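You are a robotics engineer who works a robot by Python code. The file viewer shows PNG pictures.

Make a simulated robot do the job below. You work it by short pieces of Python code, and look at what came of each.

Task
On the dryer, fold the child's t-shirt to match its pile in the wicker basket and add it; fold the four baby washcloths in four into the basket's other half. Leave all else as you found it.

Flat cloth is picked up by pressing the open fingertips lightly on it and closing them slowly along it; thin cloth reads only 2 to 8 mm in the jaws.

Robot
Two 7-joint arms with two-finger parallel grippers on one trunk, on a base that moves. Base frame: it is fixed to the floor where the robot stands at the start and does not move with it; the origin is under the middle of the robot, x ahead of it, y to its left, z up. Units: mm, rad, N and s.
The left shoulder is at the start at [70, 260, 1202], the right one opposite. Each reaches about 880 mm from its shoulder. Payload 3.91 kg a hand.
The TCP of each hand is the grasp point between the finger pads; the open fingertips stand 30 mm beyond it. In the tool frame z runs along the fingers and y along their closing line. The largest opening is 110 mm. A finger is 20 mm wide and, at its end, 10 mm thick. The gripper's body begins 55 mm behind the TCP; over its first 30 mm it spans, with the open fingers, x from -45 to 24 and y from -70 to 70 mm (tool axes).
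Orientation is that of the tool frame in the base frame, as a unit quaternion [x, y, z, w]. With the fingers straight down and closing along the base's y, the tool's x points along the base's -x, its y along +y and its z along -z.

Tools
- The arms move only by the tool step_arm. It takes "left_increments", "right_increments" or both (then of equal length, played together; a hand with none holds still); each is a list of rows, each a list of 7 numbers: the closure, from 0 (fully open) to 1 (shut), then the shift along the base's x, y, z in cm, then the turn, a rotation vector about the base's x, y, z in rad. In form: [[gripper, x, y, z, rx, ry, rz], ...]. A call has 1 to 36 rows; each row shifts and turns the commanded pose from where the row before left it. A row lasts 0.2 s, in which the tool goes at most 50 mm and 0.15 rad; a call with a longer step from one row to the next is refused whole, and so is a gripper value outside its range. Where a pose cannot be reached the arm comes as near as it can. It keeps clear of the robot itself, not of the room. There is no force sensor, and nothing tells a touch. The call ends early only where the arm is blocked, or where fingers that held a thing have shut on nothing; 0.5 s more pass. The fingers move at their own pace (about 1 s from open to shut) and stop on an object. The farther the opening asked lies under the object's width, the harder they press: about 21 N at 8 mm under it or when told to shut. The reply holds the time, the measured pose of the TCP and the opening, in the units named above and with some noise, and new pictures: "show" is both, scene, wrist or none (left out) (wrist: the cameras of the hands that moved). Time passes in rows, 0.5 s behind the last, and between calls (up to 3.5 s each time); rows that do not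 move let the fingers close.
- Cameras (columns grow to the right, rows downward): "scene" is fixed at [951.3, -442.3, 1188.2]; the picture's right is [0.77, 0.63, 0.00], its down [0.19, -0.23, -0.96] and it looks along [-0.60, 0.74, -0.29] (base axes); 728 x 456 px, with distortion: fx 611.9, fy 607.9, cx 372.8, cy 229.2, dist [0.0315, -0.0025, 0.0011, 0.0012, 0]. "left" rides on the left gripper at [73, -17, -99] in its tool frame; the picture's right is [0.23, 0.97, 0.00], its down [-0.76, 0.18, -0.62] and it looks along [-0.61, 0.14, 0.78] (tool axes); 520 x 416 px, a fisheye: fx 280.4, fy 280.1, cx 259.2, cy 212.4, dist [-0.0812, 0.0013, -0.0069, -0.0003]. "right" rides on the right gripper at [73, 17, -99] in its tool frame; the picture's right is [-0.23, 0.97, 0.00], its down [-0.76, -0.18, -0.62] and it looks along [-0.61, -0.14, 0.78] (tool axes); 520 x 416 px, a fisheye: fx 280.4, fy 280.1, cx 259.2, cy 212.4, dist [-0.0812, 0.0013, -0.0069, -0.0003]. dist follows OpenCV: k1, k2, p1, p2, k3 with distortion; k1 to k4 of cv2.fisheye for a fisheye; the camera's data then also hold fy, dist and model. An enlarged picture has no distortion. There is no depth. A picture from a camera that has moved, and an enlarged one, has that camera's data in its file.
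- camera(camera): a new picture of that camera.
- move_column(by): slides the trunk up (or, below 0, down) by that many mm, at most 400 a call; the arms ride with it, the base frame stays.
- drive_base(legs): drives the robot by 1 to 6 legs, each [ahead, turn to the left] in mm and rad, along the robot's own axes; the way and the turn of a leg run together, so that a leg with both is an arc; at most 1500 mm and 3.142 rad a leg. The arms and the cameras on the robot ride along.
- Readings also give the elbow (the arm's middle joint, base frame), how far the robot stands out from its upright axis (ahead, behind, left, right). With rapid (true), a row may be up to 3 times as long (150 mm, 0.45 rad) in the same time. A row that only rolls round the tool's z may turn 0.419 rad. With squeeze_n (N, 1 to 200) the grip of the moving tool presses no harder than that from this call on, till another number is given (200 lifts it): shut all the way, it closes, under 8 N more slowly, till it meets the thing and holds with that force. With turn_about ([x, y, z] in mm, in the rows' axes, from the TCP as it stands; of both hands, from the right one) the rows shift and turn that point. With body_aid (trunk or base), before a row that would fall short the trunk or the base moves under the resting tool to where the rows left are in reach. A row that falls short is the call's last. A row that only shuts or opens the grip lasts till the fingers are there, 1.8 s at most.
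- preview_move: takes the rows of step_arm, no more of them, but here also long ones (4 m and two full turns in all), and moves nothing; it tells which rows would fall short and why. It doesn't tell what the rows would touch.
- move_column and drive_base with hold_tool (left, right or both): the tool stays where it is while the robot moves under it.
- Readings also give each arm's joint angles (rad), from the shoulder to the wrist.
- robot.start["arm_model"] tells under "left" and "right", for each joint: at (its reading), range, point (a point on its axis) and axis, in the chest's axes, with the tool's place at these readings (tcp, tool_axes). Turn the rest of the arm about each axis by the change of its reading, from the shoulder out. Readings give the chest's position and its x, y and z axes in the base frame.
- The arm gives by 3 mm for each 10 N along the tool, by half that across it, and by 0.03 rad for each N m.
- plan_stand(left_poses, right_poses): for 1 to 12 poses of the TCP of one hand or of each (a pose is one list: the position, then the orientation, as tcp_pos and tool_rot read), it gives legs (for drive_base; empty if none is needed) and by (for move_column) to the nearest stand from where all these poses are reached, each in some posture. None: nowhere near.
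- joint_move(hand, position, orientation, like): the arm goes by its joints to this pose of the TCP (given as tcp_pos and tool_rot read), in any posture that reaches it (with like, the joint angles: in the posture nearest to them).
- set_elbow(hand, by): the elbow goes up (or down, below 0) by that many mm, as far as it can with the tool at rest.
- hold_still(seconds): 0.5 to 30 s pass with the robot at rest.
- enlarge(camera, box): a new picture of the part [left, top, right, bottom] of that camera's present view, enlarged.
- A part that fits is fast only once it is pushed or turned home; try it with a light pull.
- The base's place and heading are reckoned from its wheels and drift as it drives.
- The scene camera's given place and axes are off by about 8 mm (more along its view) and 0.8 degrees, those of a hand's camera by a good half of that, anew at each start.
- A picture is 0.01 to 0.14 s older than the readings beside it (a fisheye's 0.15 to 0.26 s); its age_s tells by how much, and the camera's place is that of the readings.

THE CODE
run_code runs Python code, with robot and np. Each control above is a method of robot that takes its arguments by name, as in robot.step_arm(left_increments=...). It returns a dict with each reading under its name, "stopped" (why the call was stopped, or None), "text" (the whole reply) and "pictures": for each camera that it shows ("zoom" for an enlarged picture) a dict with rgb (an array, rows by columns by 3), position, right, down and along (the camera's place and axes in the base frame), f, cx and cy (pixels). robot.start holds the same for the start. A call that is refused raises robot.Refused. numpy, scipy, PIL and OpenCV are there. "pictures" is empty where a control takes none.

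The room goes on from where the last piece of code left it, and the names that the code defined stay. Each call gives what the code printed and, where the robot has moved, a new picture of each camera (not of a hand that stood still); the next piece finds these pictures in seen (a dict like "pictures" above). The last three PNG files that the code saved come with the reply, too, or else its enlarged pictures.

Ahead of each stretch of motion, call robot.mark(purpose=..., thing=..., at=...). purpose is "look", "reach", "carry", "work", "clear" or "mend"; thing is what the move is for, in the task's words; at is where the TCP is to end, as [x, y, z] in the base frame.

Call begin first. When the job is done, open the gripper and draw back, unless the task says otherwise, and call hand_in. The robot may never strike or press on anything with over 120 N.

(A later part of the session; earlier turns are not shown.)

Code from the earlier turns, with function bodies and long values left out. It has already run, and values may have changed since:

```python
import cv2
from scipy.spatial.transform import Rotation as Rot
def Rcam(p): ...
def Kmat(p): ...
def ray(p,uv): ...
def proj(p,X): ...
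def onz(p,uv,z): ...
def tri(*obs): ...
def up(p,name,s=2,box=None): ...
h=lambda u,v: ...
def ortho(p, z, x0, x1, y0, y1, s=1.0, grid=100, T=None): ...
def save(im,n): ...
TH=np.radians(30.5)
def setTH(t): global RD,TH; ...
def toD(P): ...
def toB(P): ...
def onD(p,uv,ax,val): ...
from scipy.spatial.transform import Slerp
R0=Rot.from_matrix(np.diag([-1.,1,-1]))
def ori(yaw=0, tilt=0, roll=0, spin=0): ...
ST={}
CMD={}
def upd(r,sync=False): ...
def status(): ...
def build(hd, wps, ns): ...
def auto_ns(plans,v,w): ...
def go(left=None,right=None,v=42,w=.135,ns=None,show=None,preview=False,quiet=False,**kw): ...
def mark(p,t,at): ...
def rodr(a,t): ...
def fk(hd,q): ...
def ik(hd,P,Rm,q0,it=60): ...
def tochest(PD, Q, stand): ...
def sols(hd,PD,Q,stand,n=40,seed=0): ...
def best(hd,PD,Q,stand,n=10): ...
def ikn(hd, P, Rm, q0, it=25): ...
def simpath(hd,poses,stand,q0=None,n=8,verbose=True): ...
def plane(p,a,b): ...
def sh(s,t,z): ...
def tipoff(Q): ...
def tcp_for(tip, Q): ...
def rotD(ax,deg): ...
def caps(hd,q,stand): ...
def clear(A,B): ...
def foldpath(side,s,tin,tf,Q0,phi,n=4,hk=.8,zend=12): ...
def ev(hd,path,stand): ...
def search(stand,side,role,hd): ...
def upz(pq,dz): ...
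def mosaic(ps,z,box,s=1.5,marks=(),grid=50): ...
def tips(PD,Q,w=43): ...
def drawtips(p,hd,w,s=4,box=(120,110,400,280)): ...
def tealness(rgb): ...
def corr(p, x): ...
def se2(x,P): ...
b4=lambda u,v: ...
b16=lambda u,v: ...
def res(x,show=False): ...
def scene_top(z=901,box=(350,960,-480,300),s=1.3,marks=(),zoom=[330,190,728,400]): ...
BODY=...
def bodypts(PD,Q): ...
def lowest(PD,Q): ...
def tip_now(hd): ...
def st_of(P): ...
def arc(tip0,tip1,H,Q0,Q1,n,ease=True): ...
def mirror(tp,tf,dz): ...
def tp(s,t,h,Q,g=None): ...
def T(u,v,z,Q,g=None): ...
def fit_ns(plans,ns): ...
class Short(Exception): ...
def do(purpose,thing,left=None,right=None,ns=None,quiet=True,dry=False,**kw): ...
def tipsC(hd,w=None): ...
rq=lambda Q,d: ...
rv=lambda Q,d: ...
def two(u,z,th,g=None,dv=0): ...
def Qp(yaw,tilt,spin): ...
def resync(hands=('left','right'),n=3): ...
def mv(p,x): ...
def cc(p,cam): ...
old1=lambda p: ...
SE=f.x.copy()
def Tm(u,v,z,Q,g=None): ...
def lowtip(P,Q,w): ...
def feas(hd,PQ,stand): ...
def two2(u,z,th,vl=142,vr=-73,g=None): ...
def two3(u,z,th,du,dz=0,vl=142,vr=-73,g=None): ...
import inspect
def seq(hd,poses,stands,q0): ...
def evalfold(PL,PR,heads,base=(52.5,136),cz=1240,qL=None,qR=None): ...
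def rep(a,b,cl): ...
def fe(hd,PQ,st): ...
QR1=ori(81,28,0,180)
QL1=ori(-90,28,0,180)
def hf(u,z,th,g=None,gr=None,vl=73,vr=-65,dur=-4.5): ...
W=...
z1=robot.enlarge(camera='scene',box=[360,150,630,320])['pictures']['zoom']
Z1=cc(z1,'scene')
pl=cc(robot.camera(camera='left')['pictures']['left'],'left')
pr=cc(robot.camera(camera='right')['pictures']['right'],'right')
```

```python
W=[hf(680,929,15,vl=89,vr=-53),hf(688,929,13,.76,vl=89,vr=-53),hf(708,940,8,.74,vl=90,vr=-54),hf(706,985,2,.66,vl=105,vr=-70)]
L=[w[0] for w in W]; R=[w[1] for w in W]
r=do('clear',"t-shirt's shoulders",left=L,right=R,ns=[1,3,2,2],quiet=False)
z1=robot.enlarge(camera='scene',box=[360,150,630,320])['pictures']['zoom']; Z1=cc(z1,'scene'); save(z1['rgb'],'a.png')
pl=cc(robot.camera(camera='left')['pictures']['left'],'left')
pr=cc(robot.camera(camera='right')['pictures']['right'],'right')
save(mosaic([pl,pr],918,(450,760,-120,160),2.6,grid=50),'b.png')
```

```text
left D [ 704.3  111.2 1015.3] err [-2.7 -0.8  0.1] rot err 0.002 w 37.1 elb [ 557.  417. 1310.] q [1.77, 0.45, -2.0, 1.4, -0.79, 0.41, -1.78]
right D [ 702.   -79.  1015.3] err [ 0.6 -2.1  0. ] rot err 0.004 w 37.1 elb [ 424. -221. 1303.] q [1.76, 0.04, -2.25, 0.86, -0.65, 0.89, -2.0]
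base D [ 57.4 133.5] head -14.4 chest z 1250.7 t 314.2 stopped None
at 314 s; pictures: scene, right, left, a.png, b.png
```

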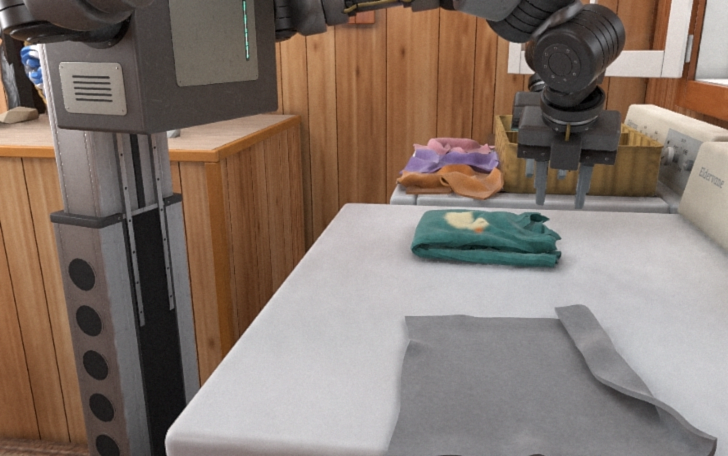

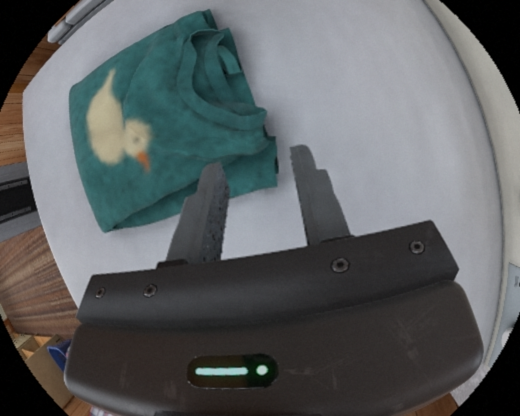

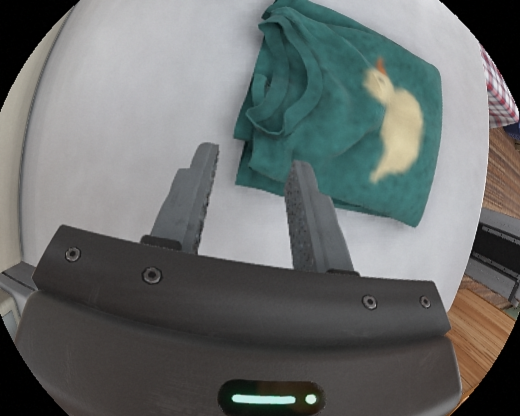

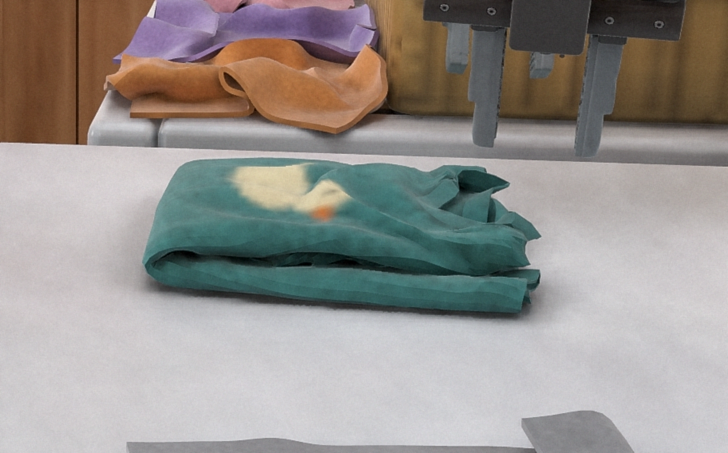

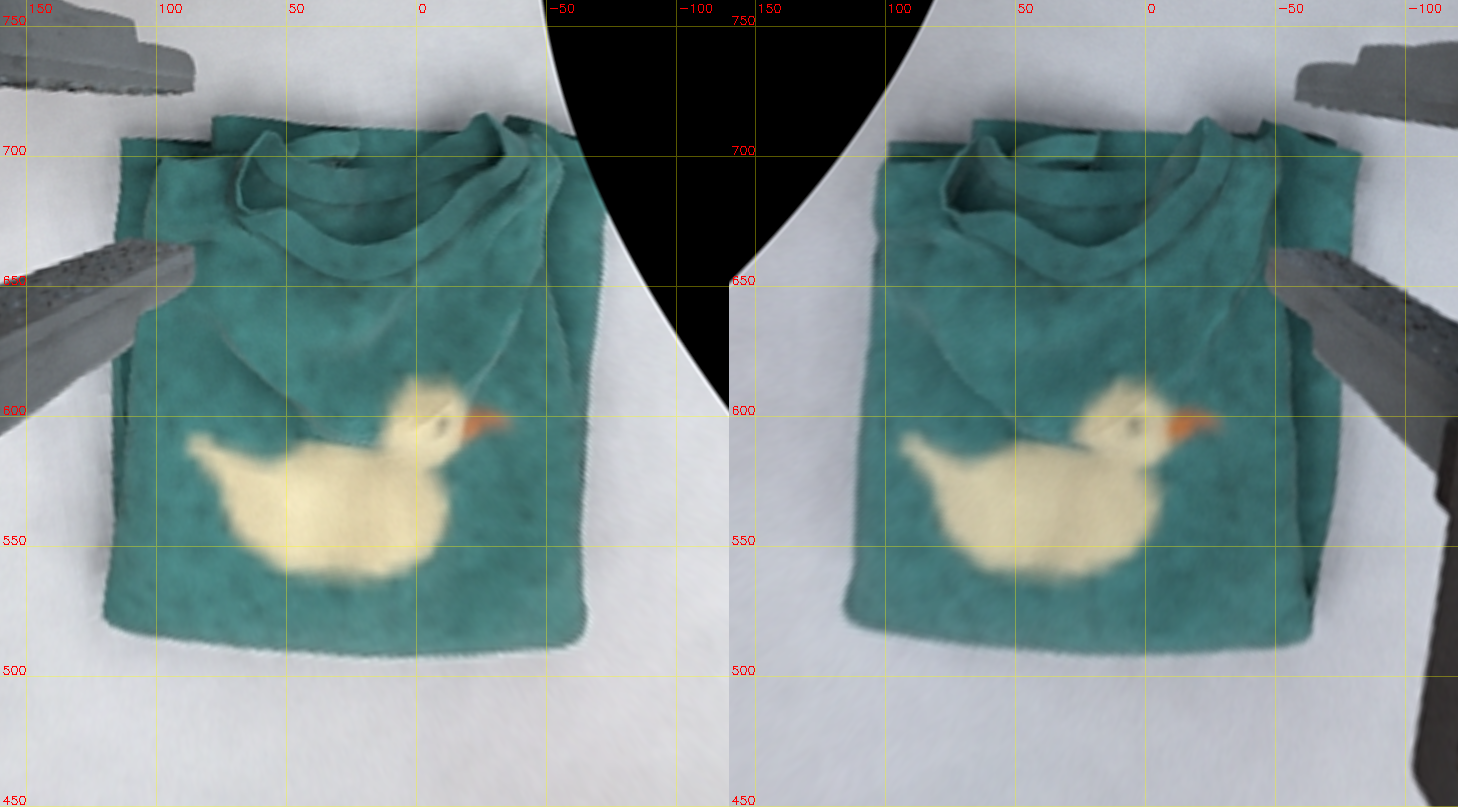

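```python
print(BODY.min(0),BODY.max(0),len(BODY))
sc=cc(robot.camera(camera='scene')['pictures']['scene'],'scene')
print('counter',onD(sc,[[215,152],[300,114],[0,147]],2,915).round())
def QLs(y,t,rho): return Rot.from_euler('z',TH+np.radians(y))*Rot.from_euler('y',-np.radians(t))*Rot.from_euler('x',np.radians(-rho))*Rot.from_euler('z',np.pi)*R0
def QRs(y,t,rho): return QLs(y,t,-rho)
def boxpts():
    g=[[x,y,z] for x in np.linspace(-45,24,5) for y in np.linspace(-70,70,9) for z in(-55,-85,-115)]
    g+= [[73+dx,dy,-99+dz] for dx in(-15,15) for dy in(-35,0,35) for dz in(-20,10)]
    return np.array(g,float)
BP=boxpts()
def hh(a,b):
    A=a[0]+toD(a[1].apply(BP)); B=b[0]+toD(b[1].apply(BP)); return np.linalg.norm(A[:,None]-B[None],axis=2).min()
def pair(u,v,z,t,yl=0,yr=0,rho=20,sep=124,g=None,yaw=0):
    d=np.array([-np.sin(np.radians(yaw)),np.cos(np.radians(yaw))])*sep/2
    return Tm(u+d[0],v+d[1],z,QLs(yl+yaw,t,rho),g),Tm(u-d[0],v-d[1],z,QRs(yr+yaw,t,rho),g)
W=[pair(668,26,975,15,-8,8,sep=150),pair(668,26,910,15,0,4),pair(655,26,980,28,0,4),pair(615,26,1045,45,0,6),pair(585,26,1090,55,0,8),pair(585,10,1190,62,0,10,yaw=-10)]
for cz in(1250,1320):
    print(cz,rep(*evalfold([w[0] for w in W],[w[1] for w in W],[-14.4]*len(W),base=(57.4,133.5),cz=cz)))
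print([round(hh(*w)) for w in W],[round(lowest(*w[0][:2])) for w in W])
a,b,_=evalfold([w[0] for w in W],[w[1] for w in W],[-14.4]*len(W),base=(57.4,133.5),cz=1300); qL,qR=a[-1][0],b[-1][0]
V=[pair(620,600,1190,62,0,14,yaw=10),pair(715,725,1180,62,0,22),pair(715,725,1140,62,0,22),pair(800,725,1105,56,2,22),pair(845,725,1050,50,3,22,rho=16),pair(865,725,1015,47,3,22,rho=15)]
for hd_ in(19,21,23):
  for cz in(1220,1300):
    print(hd_,cz,rep(*evalfold([w[0] for w in V],[w[1] for w in V],[hd_]*len(V),base=(80,324),cz=cz,qL=qL,qR=qR)))
print([round(hh(*w)) for w in V],[(round(lowest(*w[0][:2])),round(lowest(*w[1][:2]))) for w in V])
```

```text
[ -45.  -70. -121.] [ 95.  70. -55.] 16
counter [[ -74.  665.  915.]
 [ -95. 1621.  915.]
 [-694.  666.  915.]]
1250 L err [0 0 0 0 0 0] mar [0.5 0.5 0.4 0.2 0.1 0.1] | R err [0 0 0 0 0 0] mar [0.4 0.5 0.6 0.5 0.3 0.2] | clr [94 60 61 66 71 76]
1320 L err [0 0 0 0 0 0] mar [0.5 0.6 0.5 0.3 0.1 0.1] | R err [0 0 0 0 0 0] mar [0.4 0.6 0.6 0.6 0.4 0.2] | clr [94 60 61 66 71 76]
[78, 51, 53, 57, 61, 65] [1017, 952, 1008, 1053, 1085, 1177]
19 1220 L err [0 0 0 0 0 1] mar [0.1 0.5 0.6 0.6 0.5 0.1] | R err [0 0 0 0 0 0] mar [0.2 0.4 0.4 0.4 0.2 0. ] | clr [84 98 98 92 72 66]
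19 1300 L err [ 0  0  0  0  0 22] mar [0.1 0.4 0.7 0.6 0.5 0.1] | R err [ 0  0  0  0  0 12] mar [0.2 0.4 0.4 0.4 0.2 0. ] | clr [84 98 98 92 72 71]
21 1220 L err [ 0  0  0  0  0 11] mar [0.1 0.5 0.6 0.6 0.5 0. ] | R err [0 0 0 0 0 0] mar [0.2 0.4 0.5 0.4 0.3 0.2] | clr [84 98 98 92 72 37]
21 1300 L err [ 0  0  0  0  0 32] mar [0.1 0.5 0.7 0.6 0.3 0. ] | R err [0 0 0 0 0 0] mar [0.2 0.5 0.5 0.4 0.3 0. ] | clr [84 98 98 92 72 60]
23 1220 L err [ 0  0  0  0  0 22] mar [0.1 0.5 0.6 0.6 0.3 0. ] | R err [0 0 0 0 0 0] mar [0.2 0.4 0.5 0.5 0.4 0.3] | clr [84 98 98 92 72 59]
23 1300 L err [ 0  0  0  0  3 33] mar [0.1 0.5 0.6 0.6 0.1 0. ] | R err [0 0 0 0 0 0] mar [0.2 0.5 0.5 0.5 0.4 0.2] | clr [84 98 98 92 71 58]
[71, 84, 84, 79, 60, 55] [(1177, 1177), (1167, 1167), (1127, 1127), (1099, 1099), (1056, 1056), (1026, 1026)]
at 314 s; pictures: none, as the robot has not moved
```

```python
QLp=QLs(-3,15,20); QRp=QRs(0,15,16)
sl_=Slerp([0,1],Rot.concatenate([CMD['left'][1],QLp])); sr_=Slerp([0,1],Rot.concatenate([CMD['right'][1],QRp]))
L=[Tm(682,116,988,sl_(.5),.66),Tm(662,103,962,QLp,.66)]
R=[Tm(678,-78,988,sr_(.5),.56),Tm(656,-58,962,QRp,.5)]
print([round(hh(a,b)) for a,b in zip(L,R)])
r=do('reach',"folded t-shirt's side edges",left=L,right=R,quiet=False)
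z1=robot.enlarge(camera='scene',box=[360,150,630,320])['pictures']['zoom']; Z1=cc(z1,'scene'); save(z1['rgb'],'a.png')
pl=cc(robot.camera(camera='left')['pictures']['left'],'left')
pr=cc(robot.camera(camera='right')['pictures']['right'],'right')
save(np.vstack([mosaic([pl,pr],zz,(600,740,-120,160),2.8,grid=20,marks=tipsC('left')+tipsC('right')) for zz in(908,925)]),'b.png')
```

```text
[144, 81]
left D [653.3 112.5 989.7] err [-2.  -1.1  0.5] rot err 0.009 w 37.1 elb [ 557.  435. 1275.] q [1.66, 0.51, -1.79, 1.77, -1.0, -0.16, -0.18]
right D [649.1 -68.9 990.1] err [ 0.5 -2.6  0.2] rot err 0.005 w 55.0 elb [ 403. -291. 1279.] q [1.67, 0.25, -1.81, 1.38, -0.99, 0.1, -0.67]
base D [ 57.4 133.5] head -14.4 chest z 1249.3 t 317.0 stopped None
at 317 s; pictures: scene, right, left, a.png, b.png
```

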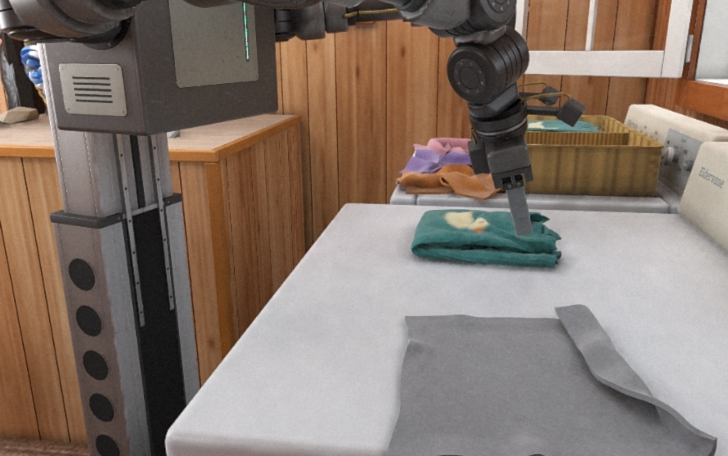

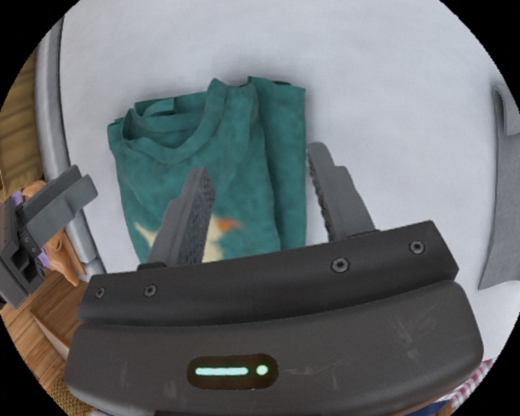

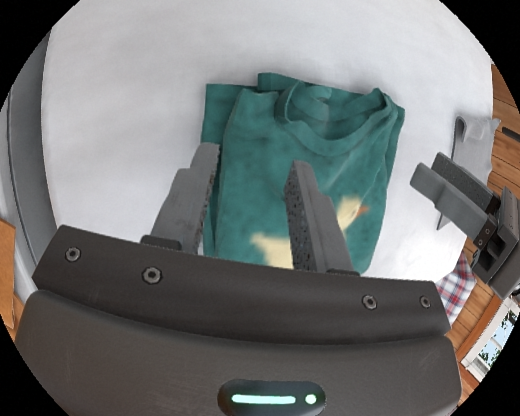

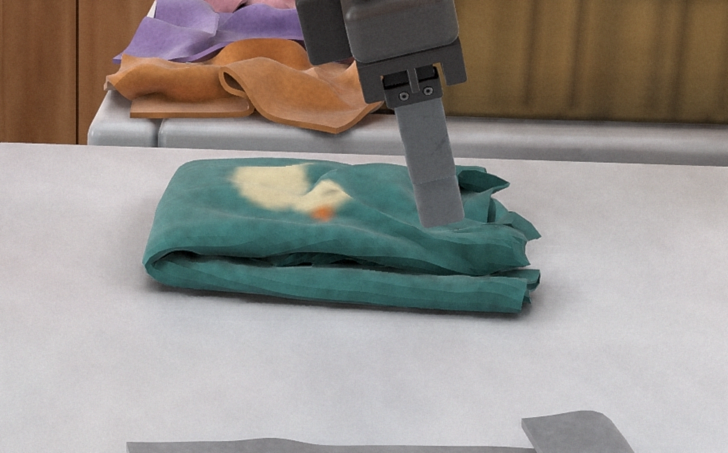

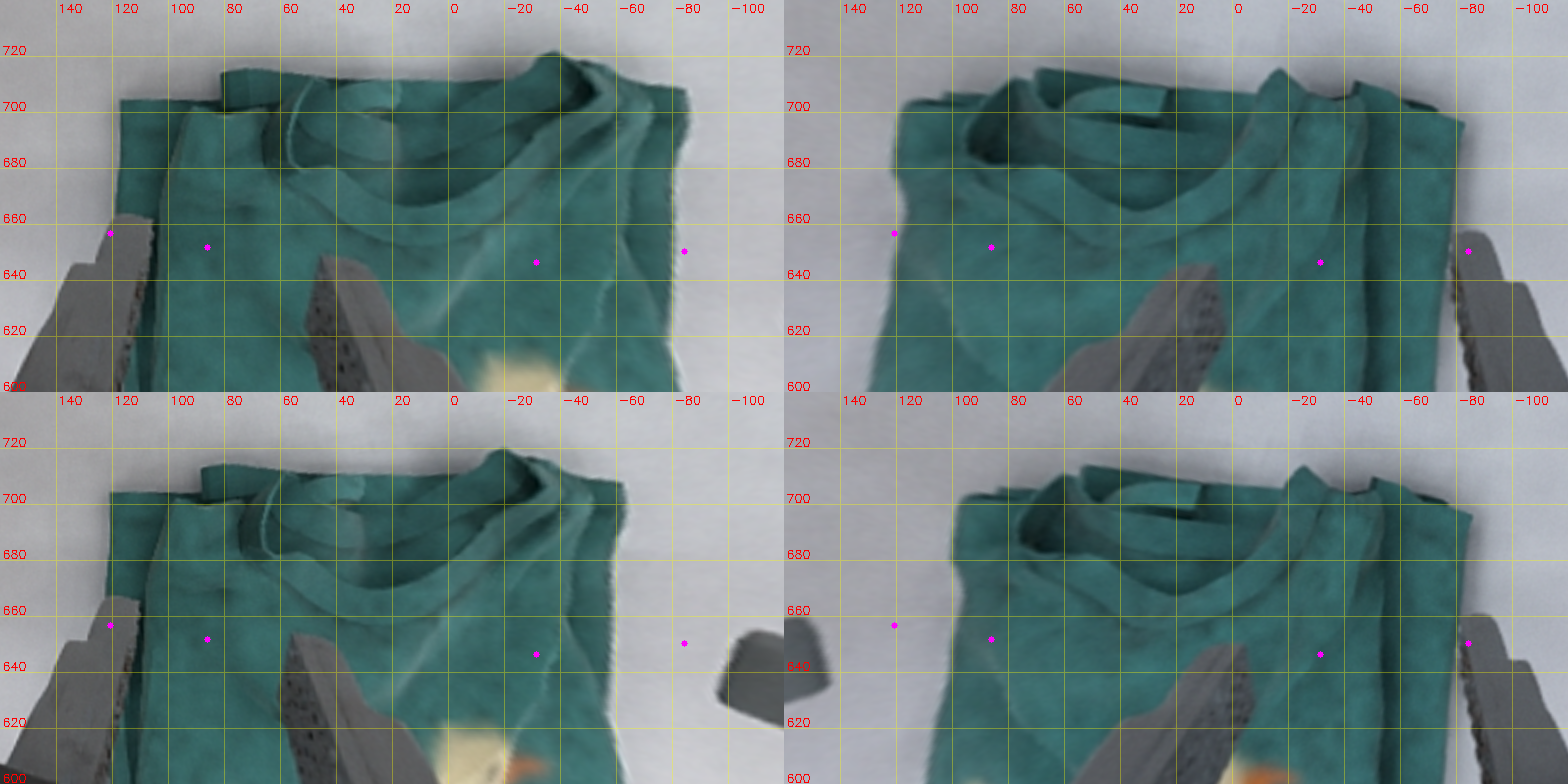

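```python
L=[Tm(663,106,935,QLp,.66),Tm(663,105.5,911.5,QLp,.66)]
R=[Tm(657,-56,935,QRp,.53),Tm(657,-55.5,911.5,QRp,.53)]
do('reach',"folded t-shirt's side edges",left=L,right=R,ns=[2,3])
L=[Tm(661,92,910.5,QLp,1.),Tm(661,92,910.5,QLp,1.)]
R=[Tm(655,-35,910,QRp,1.),Tm(655,-35,910,QRp,1.)]
print(hh(L[0],R[0]))
r=do('reach',"folded t-shirt's side edges",left=L,right=R,ns=[8,2],quiet=False)
z1=robot.enlarge(camera='scene',box=[360,150,630,320])['pictures']['zoom']; Z1=cc(z1,'scene'); save(z1['rgb'],'a.png')
```

```text
46.90831634064599
left D [652.  101.3 938.3] err [-2.2 -1.3  0.6] rot err 0.007 w 4.3 elb [ 561.  420. 1242.] q [1.56, 0.47, -1.83, 1.7, -0.91, -0.23, -0.25]
right D [647.7 -45.2 939.4] err [ 0.2 -1.9  1.5] rot err 0.004 w 8.2 elb [ 412. -272. 1245.] q [1.57, 0.2, -1.84, 1.33, -0.93, 0.03, -0.69]
base D [ 57.4 133.5] head -14.4 chest z 1255.0 t 326.5 stopped None
at 327 s; pictures: scene, right, left, a.png
```

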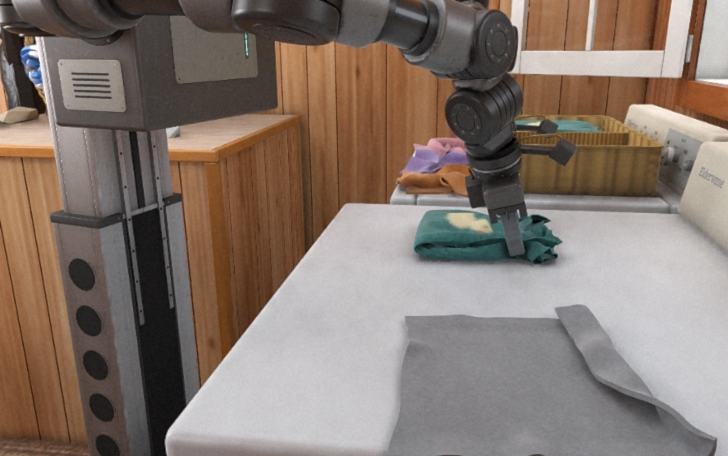

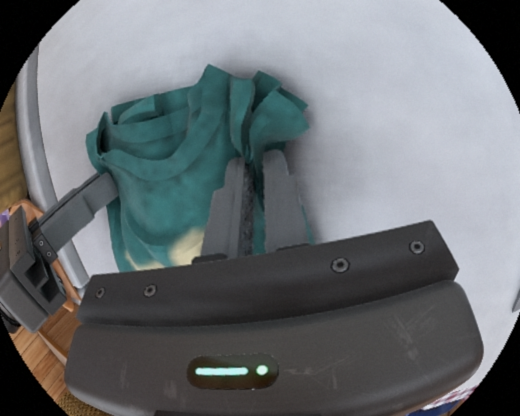

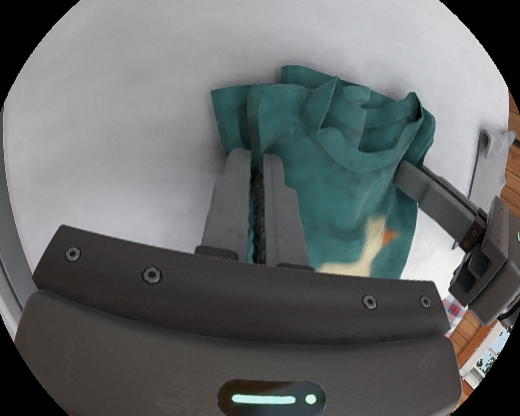

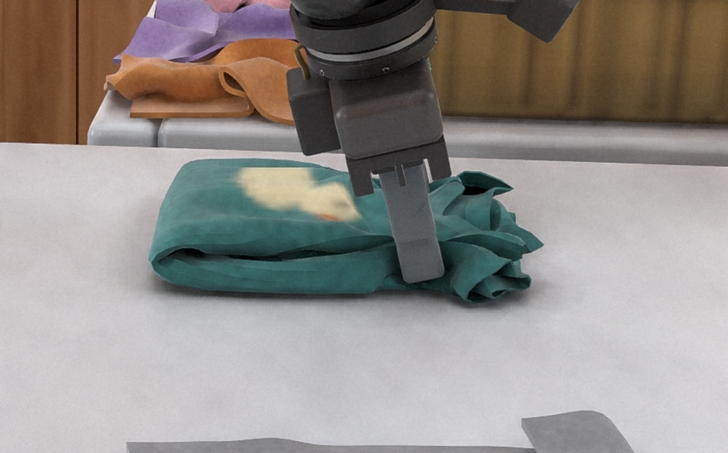

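```python
def pr2(u,v,z,t,yl,yr,rl=20,rr=16,sep=127,g=None,yaw=0,du=0):
    d=np.array([-np.sin(np.radians(yaw)),np.cos(np.radians(yaw))])*sep/2
    return Tm(u+d[0]+du,v+d[1],z,QLs(yl+yaw,t,rl),g),Tm(u-d[0]-du,v-d[1],z,QRs(yr+yaw,t,rr),g)
W=[pr2(655,28.5,950,22,0,3,yaw=-2.7)]
r=do('carry',"folded t-shirt",left=[w[0] for w in W],right=[w[1] for w in W],ns=[3],quiet=False)
z1=robot.enlarge(camera='scene',box=[380,160,600,300])['pictures']['zoom']; Z1=cc(z1,'scene'); save(z1['rgb'],'a.png')
save(robot.enlarge(camera='left',box=[160,40,360,260])['pictures']['zoom']['rgb'],'b.png')
save(robot.enlarge(camera='right',box=[40,40,340,280])['pictures']['zoom']['rgb'],'c.png')
```

```text
left D [646.1 101.5 976.3] err [-1.8 -1.2  0.2] rot err 0.003 w 4.3 elb [ 560.  426. 1265.] q [1.62, 0.48, -1.81, 1.84, -0.96, -0.37, -0.16]
right D [642.2 -44.8 977.6] err [ 1.  -1.6  0.9] rot err 0.002 w 7.8 elb [ 401. -296. 1265.] q [1.61, 0.27, -1.8, 1.51, -0.92, -0.1, -0.64]
base D [ 57.4 133.5] head -14.4 chest z 1254.9 t 327.7 stopped None
at 328 s; pictures: scene, right, left, a.png, b.png, c.png
```

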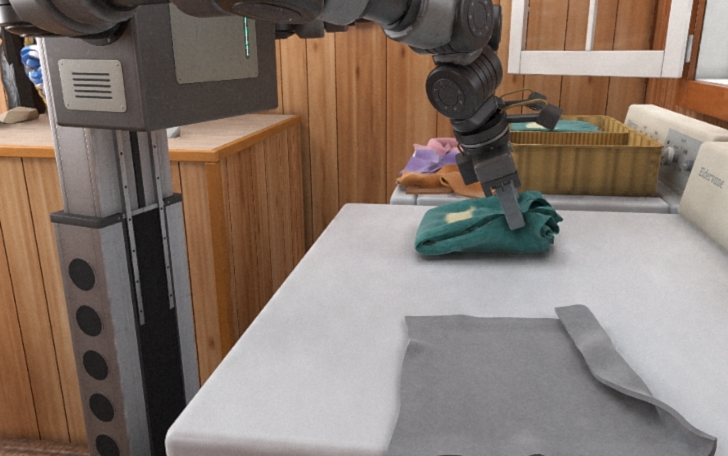

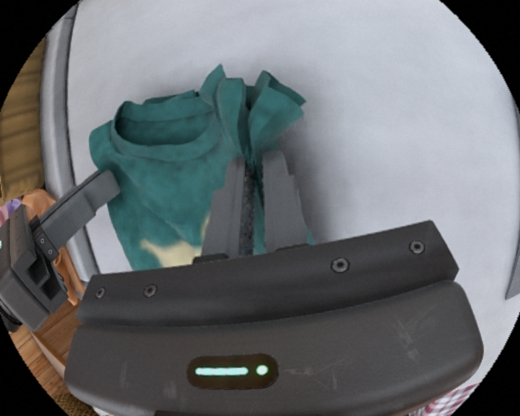

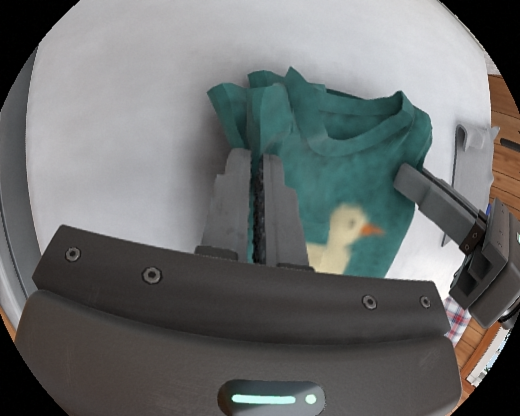

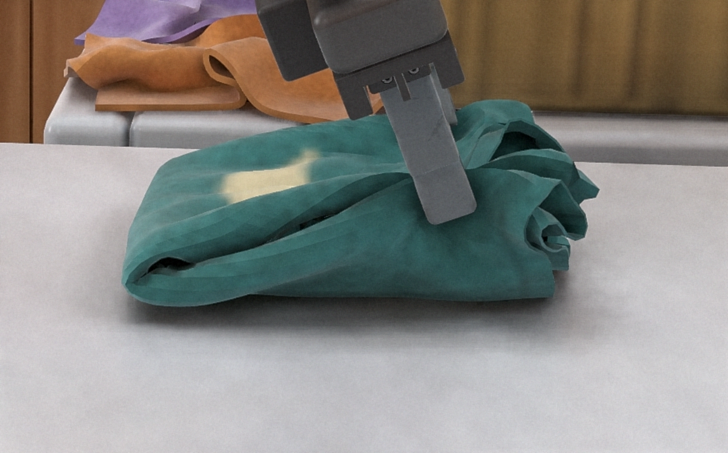

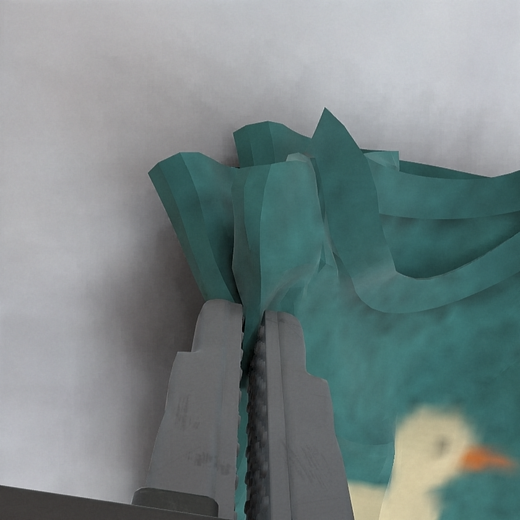

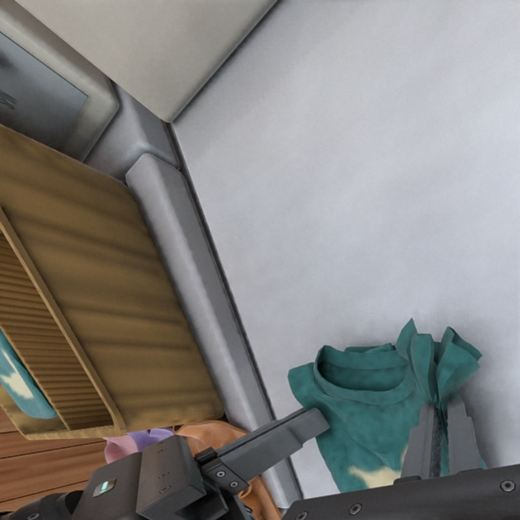

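```python
W=[pr2(640,28.5,1000,33,0,4,yaw=-2.7),pr2(612,28,1050,46,0,5,yaw=-2.7),pr2(592,26,1098,56,0,7,yaw=-4),pr2(592,12,1190,60,0,10,yaw=-11)]
r=do('carry',"folded t-shirt",left=[w[0] for w in W],right=[w[1] for w in W],ns=[3,3,3,5],quiet=False)
z1=robot.enlarge(camera='scene',box=[330,0,650,260])['pictures']['zoom']; Z1=cc(z1,'scene'); save(z1['rgb'],'a.png')
print(ST['stands out'])
```

```text
left D [ 579.9   87.8 1204. ] err [-2.2 -1.2 -0.1] rot err 0.003 w 4.3 elb [ 488.  376. 1483.] q [2.27, 0.29, -1.99, 2.4, -1.13, -0.76, 0.39]
right D [ 555.7  -60.1 1204.9] err [ 0.9 -2.   0.5] rot err 0.005 w 7.8 elb [ 327. -362. 1398.] q [2.0, 0.5, -1.7, 2.3, -1.03, -0.68, -0.21]
base D [ 57.4 133.5] head -14.4 chest z 1255.5 t 331.9 stopped None
[570.0, 280.0, 420.0, 480.0]
at 332 s; pictures: scene, right, left, a.png
```

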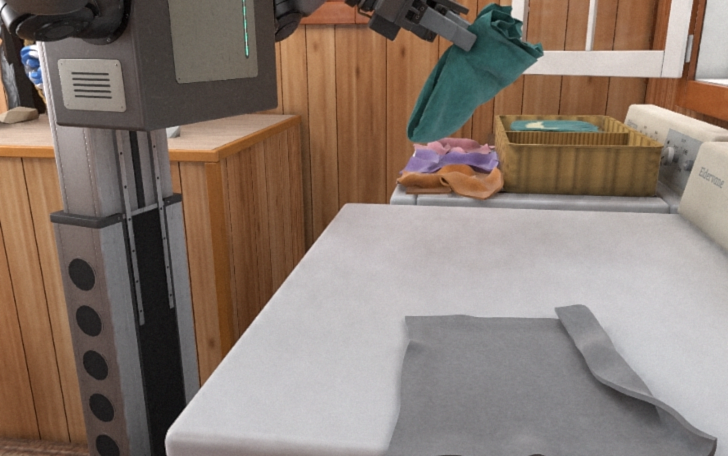

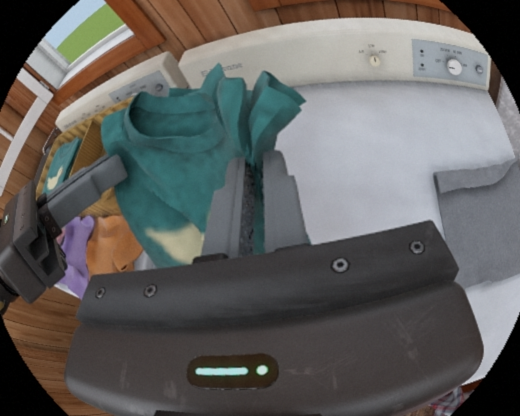

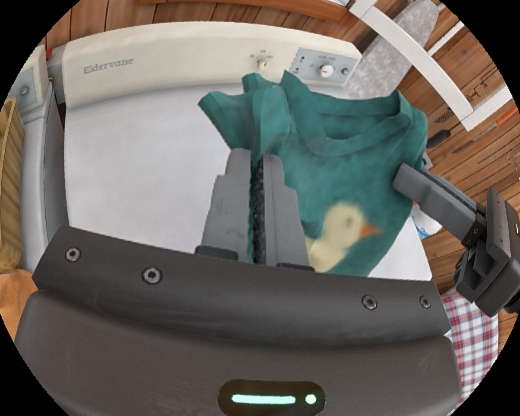

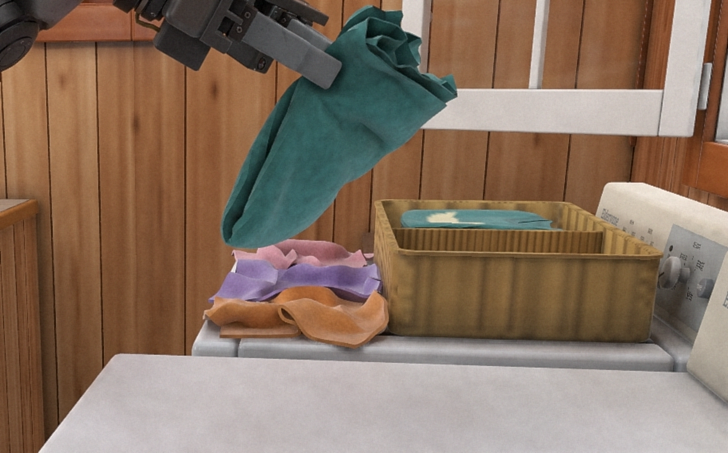

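```python
print(onD(Z1,[[228,248],[457,95],[370,5]],1,0).round())
robot.mark(purpose='carry',thing="folded t-shirt to its pile in the wicker basket",at=[float(x) for x in toB([600,520,1205])])
def baseD():
    b=ST['robot x, y, heading']; p=toD([b[0],b[1],0]); return p[0],p[1],np.degrees(b[2]-TH)
u0,v0,h0=baseD()
a1=25.; d1=-42.; hm=np.radians(h0+a1/2); u1,v1=u0+d1*np.cos(hm),v0+d1*np.sin(hm)
tu,tv=82,326; hd2=np.degrees(np.arctan2(tv-v1,tu-u1)); d2=np.hypot(tu-u1,tv-v1)
legs=[[d1,float(np.radians(a1))],[0,float(np.radians(hd2-h0-a1))],[float(d2),0],[0,float(np.radians(19.5-hd2))]]
print(legs,hd2)
r=robot.drive_base(legs=legs); upd(r,True); print(r['stopped']); print(r['text'][-600:]); resync(); status()
```

```text
[[ 498.    0. 1051.]
 [ 672.    0. 1171.]
 [ 603.    0. 1236.]]
[[-42.0, 0.4363323129985824], [0, 1.050596869135843], [202.33313886293016, 0], [0, -0.8952645561372605]] 70.79488061431799
stopped in leg 3: the robot was blocked (the scanner: something stands in the base's way); the commanded pose is now the measured one
right_tcp_pos: [-139.8, 750.9, 1204.9]
right_tool_rot: [0.395, 0.765, 0.158, -0.484]
right_width: 7.4
right_joint angles: [2.004, 0.496, -1.696, 2.302, -1.033, -0.682, -0.208]
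right_elbow: [234.0, 687.0, 1398.0]
trunk travel left (down, up): [-766.0, 174.0]
robot x, y, heading: [-81.4, 214.8, 1.801]
stands out: [570.0, 280.0, 420.0, 480.0]
chest position: [-80.2, 216.3, 1255.5]
chest axes: [[-0.2279, 0.9737, -0.0002], [-0.9737, -0.2279, 0.0], [0.0, 0.0002, 1.0]]
stopped in leg 3: the robot was blocked (the scanner: something stands in the base's way); the commanded pose is now the measured one
left resync shift [0.6 0.9 0.7] 0.002
right resync shift [-1.   1.5 -0.6] 0.002
left D [ 113.9  749.7 1204.3] err [-0.6 -0.9 -0.7] rot err 0.002 w 4.3 elb [-176.  673. 1485.] q [2.27, 0.28, -1.99, 2.4, -1.14, -0.76, 0.41]
right D [ 260.7  718.  1204.9] err [ 1.  -1.5  0.6] rot err 0.002 w 7.4 elb [ 550.  473. 1398.] q [2.0, 0.5, -1.7, 2.3, -1.03, -0.68, -0.21]
base D [ 38.9 226.4] head 72.7 chest z 1255.5 t 340.9 stopped stopped in leg 3: the robot was blocked (the scanner: something stands in the base's way); the commanded pose is now the measured one
at 341 s; pictures: scene, right, left
```

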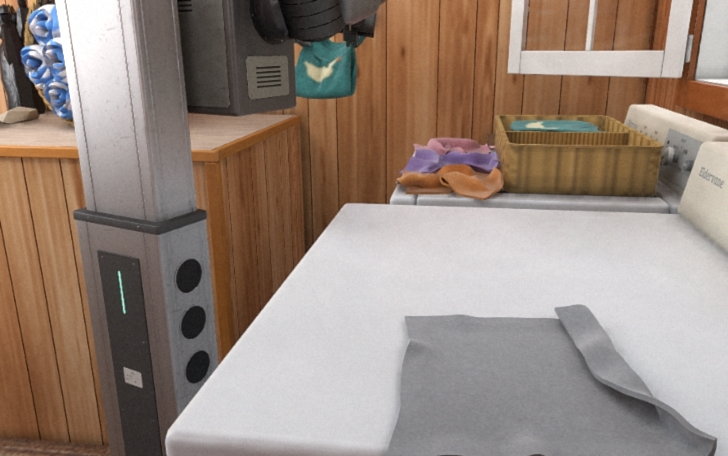

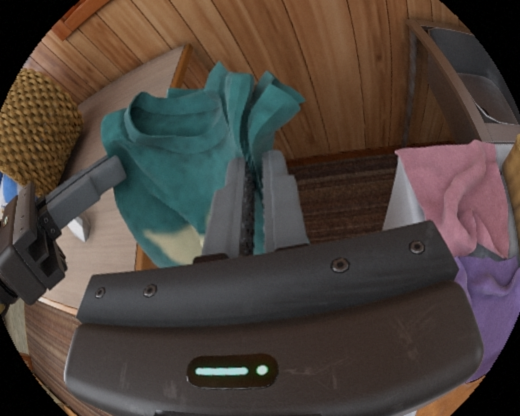

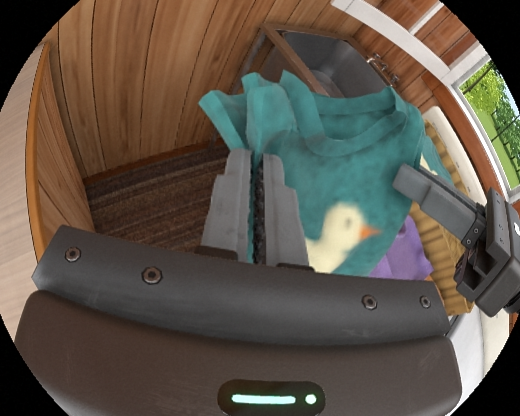

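```python
pl=cc(robot.camera(camera='left')['pictures']['left'],'left')
pr=cc(robot.camera(camera='right')['pictures']['right'],'right')
sc=cc(robot.camera(camera='scene')['pictures']['scene'],'scene')
def big(p,k=2): return cv2.resize(p['rgb'],None,fx=k,fy=k,interpolation=cv2.INTER_CUBIC)
save(np.hstack([big(pl),big(pr)]),'a.png')
S=robot.start['pictures']
save(np.hstack([big(S['left']),big(S['right'])]),'b.png')
save(robot.enlarge(camera='scene',box=[100,90,420,456])['pictures']['zoom']['rgb'],'c.png')
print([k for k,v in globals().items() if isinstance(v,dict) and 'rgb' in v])
```

```text
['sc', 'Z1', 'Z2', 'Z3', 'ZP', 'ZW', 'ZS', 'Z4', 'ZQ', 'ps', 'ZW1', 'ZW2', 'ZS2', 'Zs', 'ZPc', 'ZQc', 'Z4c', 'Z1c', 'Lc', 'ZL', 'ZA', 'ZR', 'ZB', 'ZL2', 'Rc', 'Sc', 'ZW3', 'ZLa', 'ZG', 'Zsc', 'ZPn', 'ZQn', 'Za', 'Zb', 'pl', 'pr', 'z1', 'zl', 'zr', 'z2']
at 341 s; pictures: c.png
```

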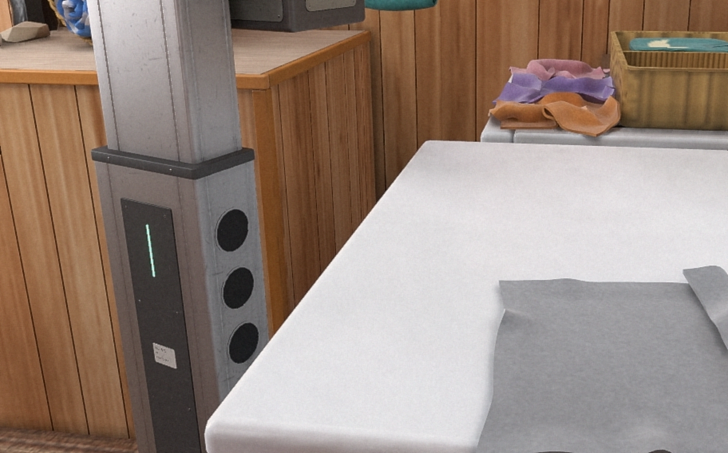

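```python
save(np.hstack([big(pl,1.6),big(pr,1.6)]),'a.png')
save(np.hstack([big(S['left'],1.6),big(S['right'],1.6)]),'b.png')
```

```text
at 341 s; pictures: a.png, b.png
```

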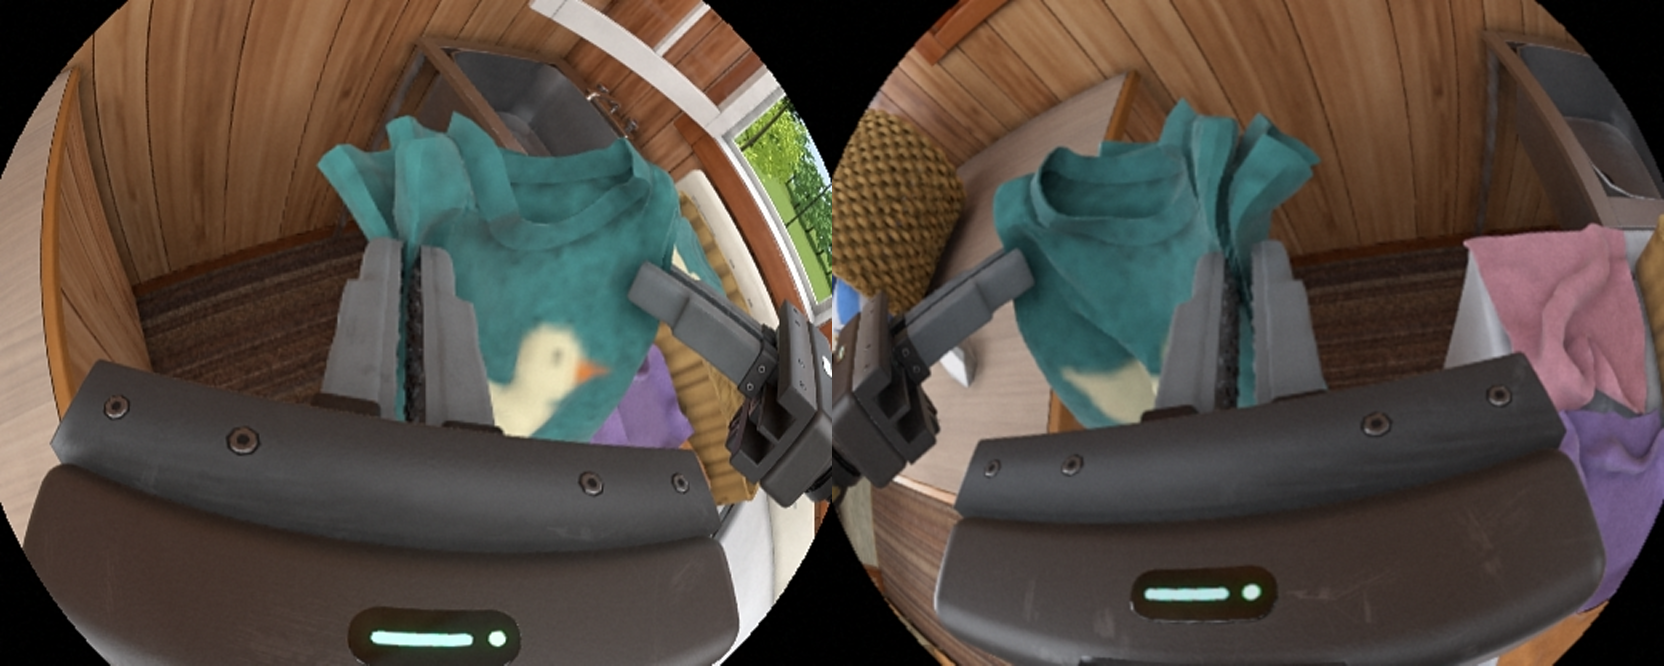

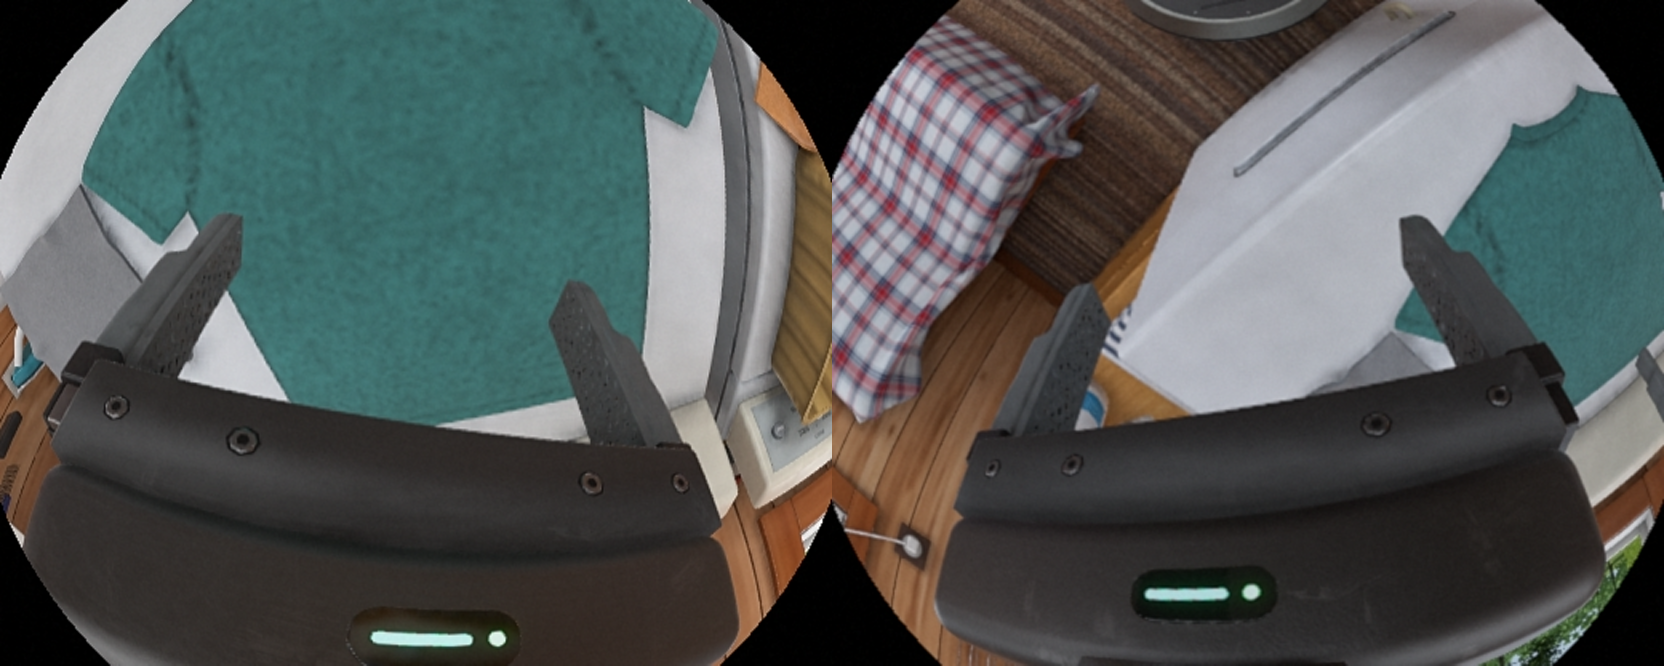

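```python
SR=cc(S['right'],'right'); f2=lambda P:[[(x-832)/1.6,y/1.6] for x,y in P]
print('cam',toD(SR['position']))
for zz in(0,50,100,150,200,250):
    P=onD(SR,f2([(1135,3),(1175,30),(1230,39),(1290,28),(1322,3)]),2,zz); print(zz,'base rim r',np.hypot(P[:,0],P[:,1]).round(),'plinth edge',onD(SR,f2([(1178,180),(1140,228),(1105,270)]),2,zz)[:,:2].round().tolist())
print('dryer bottom edge at u=365',onD(SR,f2([(1195,150),(1175,195),(1145,275)]),0,365).round())
# counter's top edge
for zz in(880,915,950):
    print(zz,'L',onD(pl,[[78/1.6,68/1.6],[58/1.6,200/1.6],[55/1.6,330/1.6]],2,zz)[:,:2].round().tolist(),'R',onD(pr,f2([(1135,75),(1062,405)]),2,zz)[:,:2].round().tolist(),'Rfront',onD(pr,f2([(880,478),(950,500)]),2,zz)[:,:2].round().tolist(),'S',onD(sc,[[217,152],[301,115]],2,zz)[:,:2].round().tolist())
print('counter foot',onD(pl,[[135/1.6,298/1.6],[152/1.6,368/1.6]],2,0).round())
```

```text
cam [ 251.5 -180.2 1231.4]
0 base rim r [286. 282. 282. 294. 293.] plinth edge [[409.0, -598.0], [429.0, -796.0], [438.0, -996.0]]
50 base rim r [279. 280. 283. 293. 289.] plinth edge [[402.0, -581.0], [422.0, -771.0], [430.0, -963.0]]
100 base rim r [272. 279. 284. 293. 286.] plinth edge [[396.0, -564.0], [414.0, -746.0], [423.0, -930.0]]
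150 base rim r [266. 278. 285. 293. 283.] plinth edge [[390.0, -547.0], [407.0, -721.0], [415.0, -897.0]]
200 base rim r [261. 277. 286. 292. 280.] plinth edge [[383.0, -530.0], [400.0, -696.0], [407.0, -864.0]]
250 base rim r [257. 277. 287. 292. 278.] plinth edge [[377.0, -513.0], [393.0, -671.0], [400.0, -830.0]]
dryer bottom edge at u=365 [[ 365. -460.  141.]
 [ 365. -464.  469.]
 [ 365. -461.  762.]]
880 L [[-127.0, 1505.0], [-104.0, 1136.0], [-107.0, 949.0]] R [[-144.0, 1468.0], [-119.0, 763.0]] Rfront [[-828.0, 542.0], [-403.0, 578.0]] S [[-153.0, 867.0], [-166.0, 1905.0]]
915 L [[-112.0, 1441.0], [-90.0, 1103.0], [-94.0, 931.0]] R [[-108.0, 1404.0], [-85.0, 755.0]] Rfront [[-737.0, 552.0], [-346.0, 586.0]] S [[-69.0, 666.0], [-81.0, 1584.0]]
950 L [[-97.0, 1377.0], [-77.0, 1069.0], [-80.0, 912.0]] R [[-72.0, 1340.0], [-51.0, 748.0]] Rfront [[-646.0, 562.0], [-289.0, 593.0]] S [[14.0, 465.0], [4.0, 1263.0]]
counter foot [[-114. 1424.    0.]
 [-104. 1177.    0.]]
at 341 s; pictures: none, as the robot has not moved
```

```python
print('pink corner',onD(pr,f2([(1465,241),(1618,226),(1645,410),(1560,412)]),2,908).round())
print('washer front-left foot',onD(pr,f2([(1447,362),(1468,255)]),2,0).round(),onD(pr,f2([(1447,362),(1468,255)]),0,445).round())
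save(mosaic([pl,pr],905,(250,1000,100,1000),.9,grid=100),'a.png')
zl=robot.enlarge(camera='left',box=[360,60,520,380])['pictures']['zoom']; ZL=cc(zl,'left'); save(zl['rgb'],'b.png')
zr=robot.enlarge(camera='right',box=[340,100,520,416])['pictures']['zoom']; ZR=cc(zr,'right'); save(zr['rgb'],'c.png')
```

```text
pink corner [[391. 916. 908.]
 [619. 933. 908.]
 [594. 713. 908.]
 [469. 727. 908.]]
washer front-left foot [[ 461. 1043.    0.]
 [ 587. 1404.    0.]] [[ 445. 1006.  130.]
 [ 445. 1039.  656.]]
at 341 s; pictures: a.png, b.png, c.png
```

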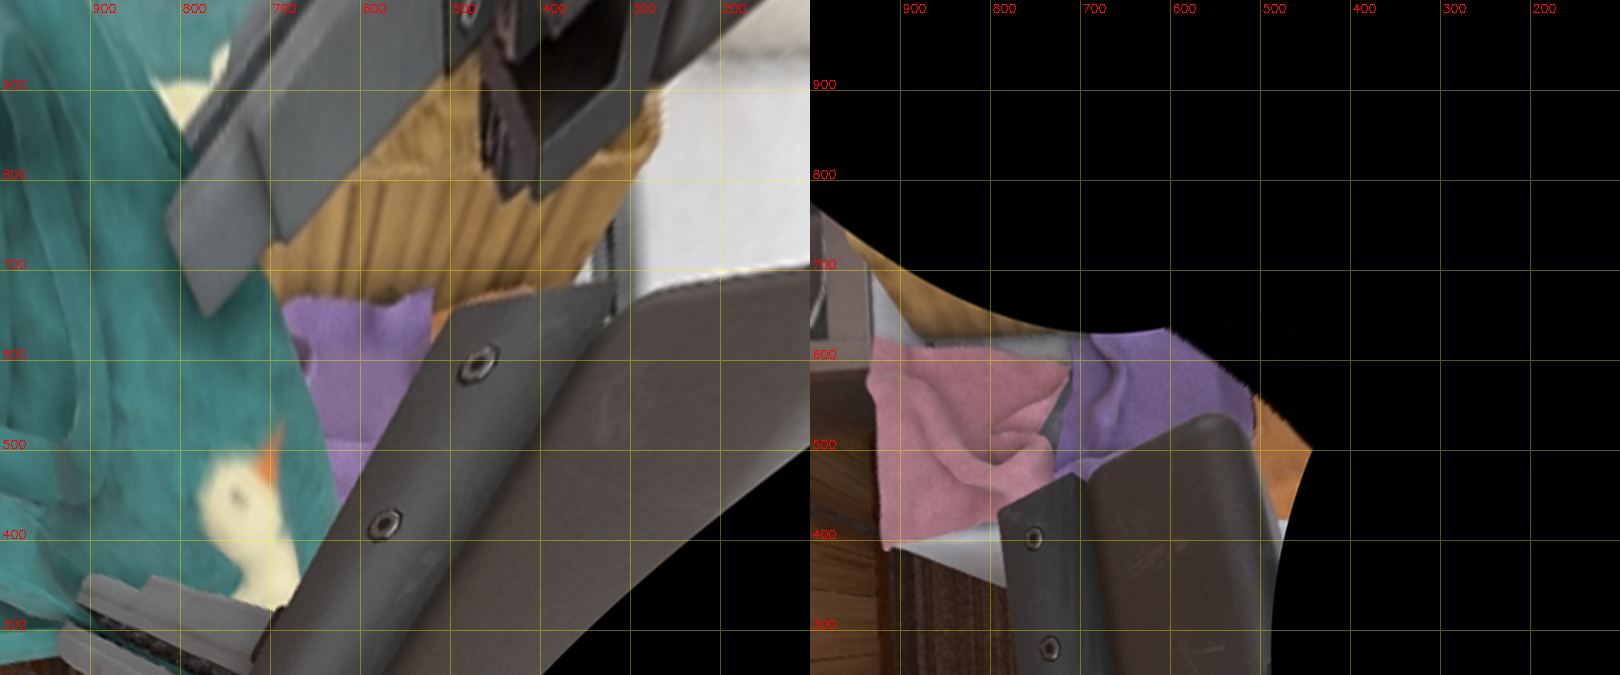

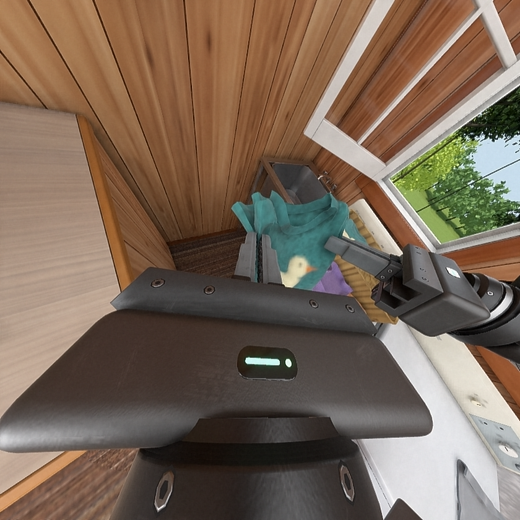

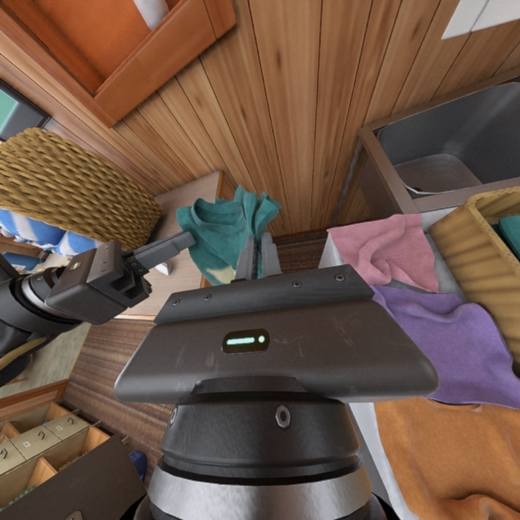

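```python
def crop(p,b,k=5): return cv2.resize(p['rgb'][b[1]:b[3],b[0]:b[2]],None,fx=k,fy=k,interpolation=cv2.INTER_CUBIC)
b=(0,170,240,260)
save(np.vstack([crop(S['scene'],b),crop(sc,b)]),'a.png')
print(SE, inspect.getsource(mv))
```

```text
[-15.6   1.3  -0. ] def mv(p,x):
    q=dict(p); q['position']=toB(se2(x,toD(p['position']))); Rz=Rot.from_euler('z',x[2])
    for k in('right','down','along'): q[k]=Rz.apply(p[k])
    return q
at 341 s; pictures: a.png
```

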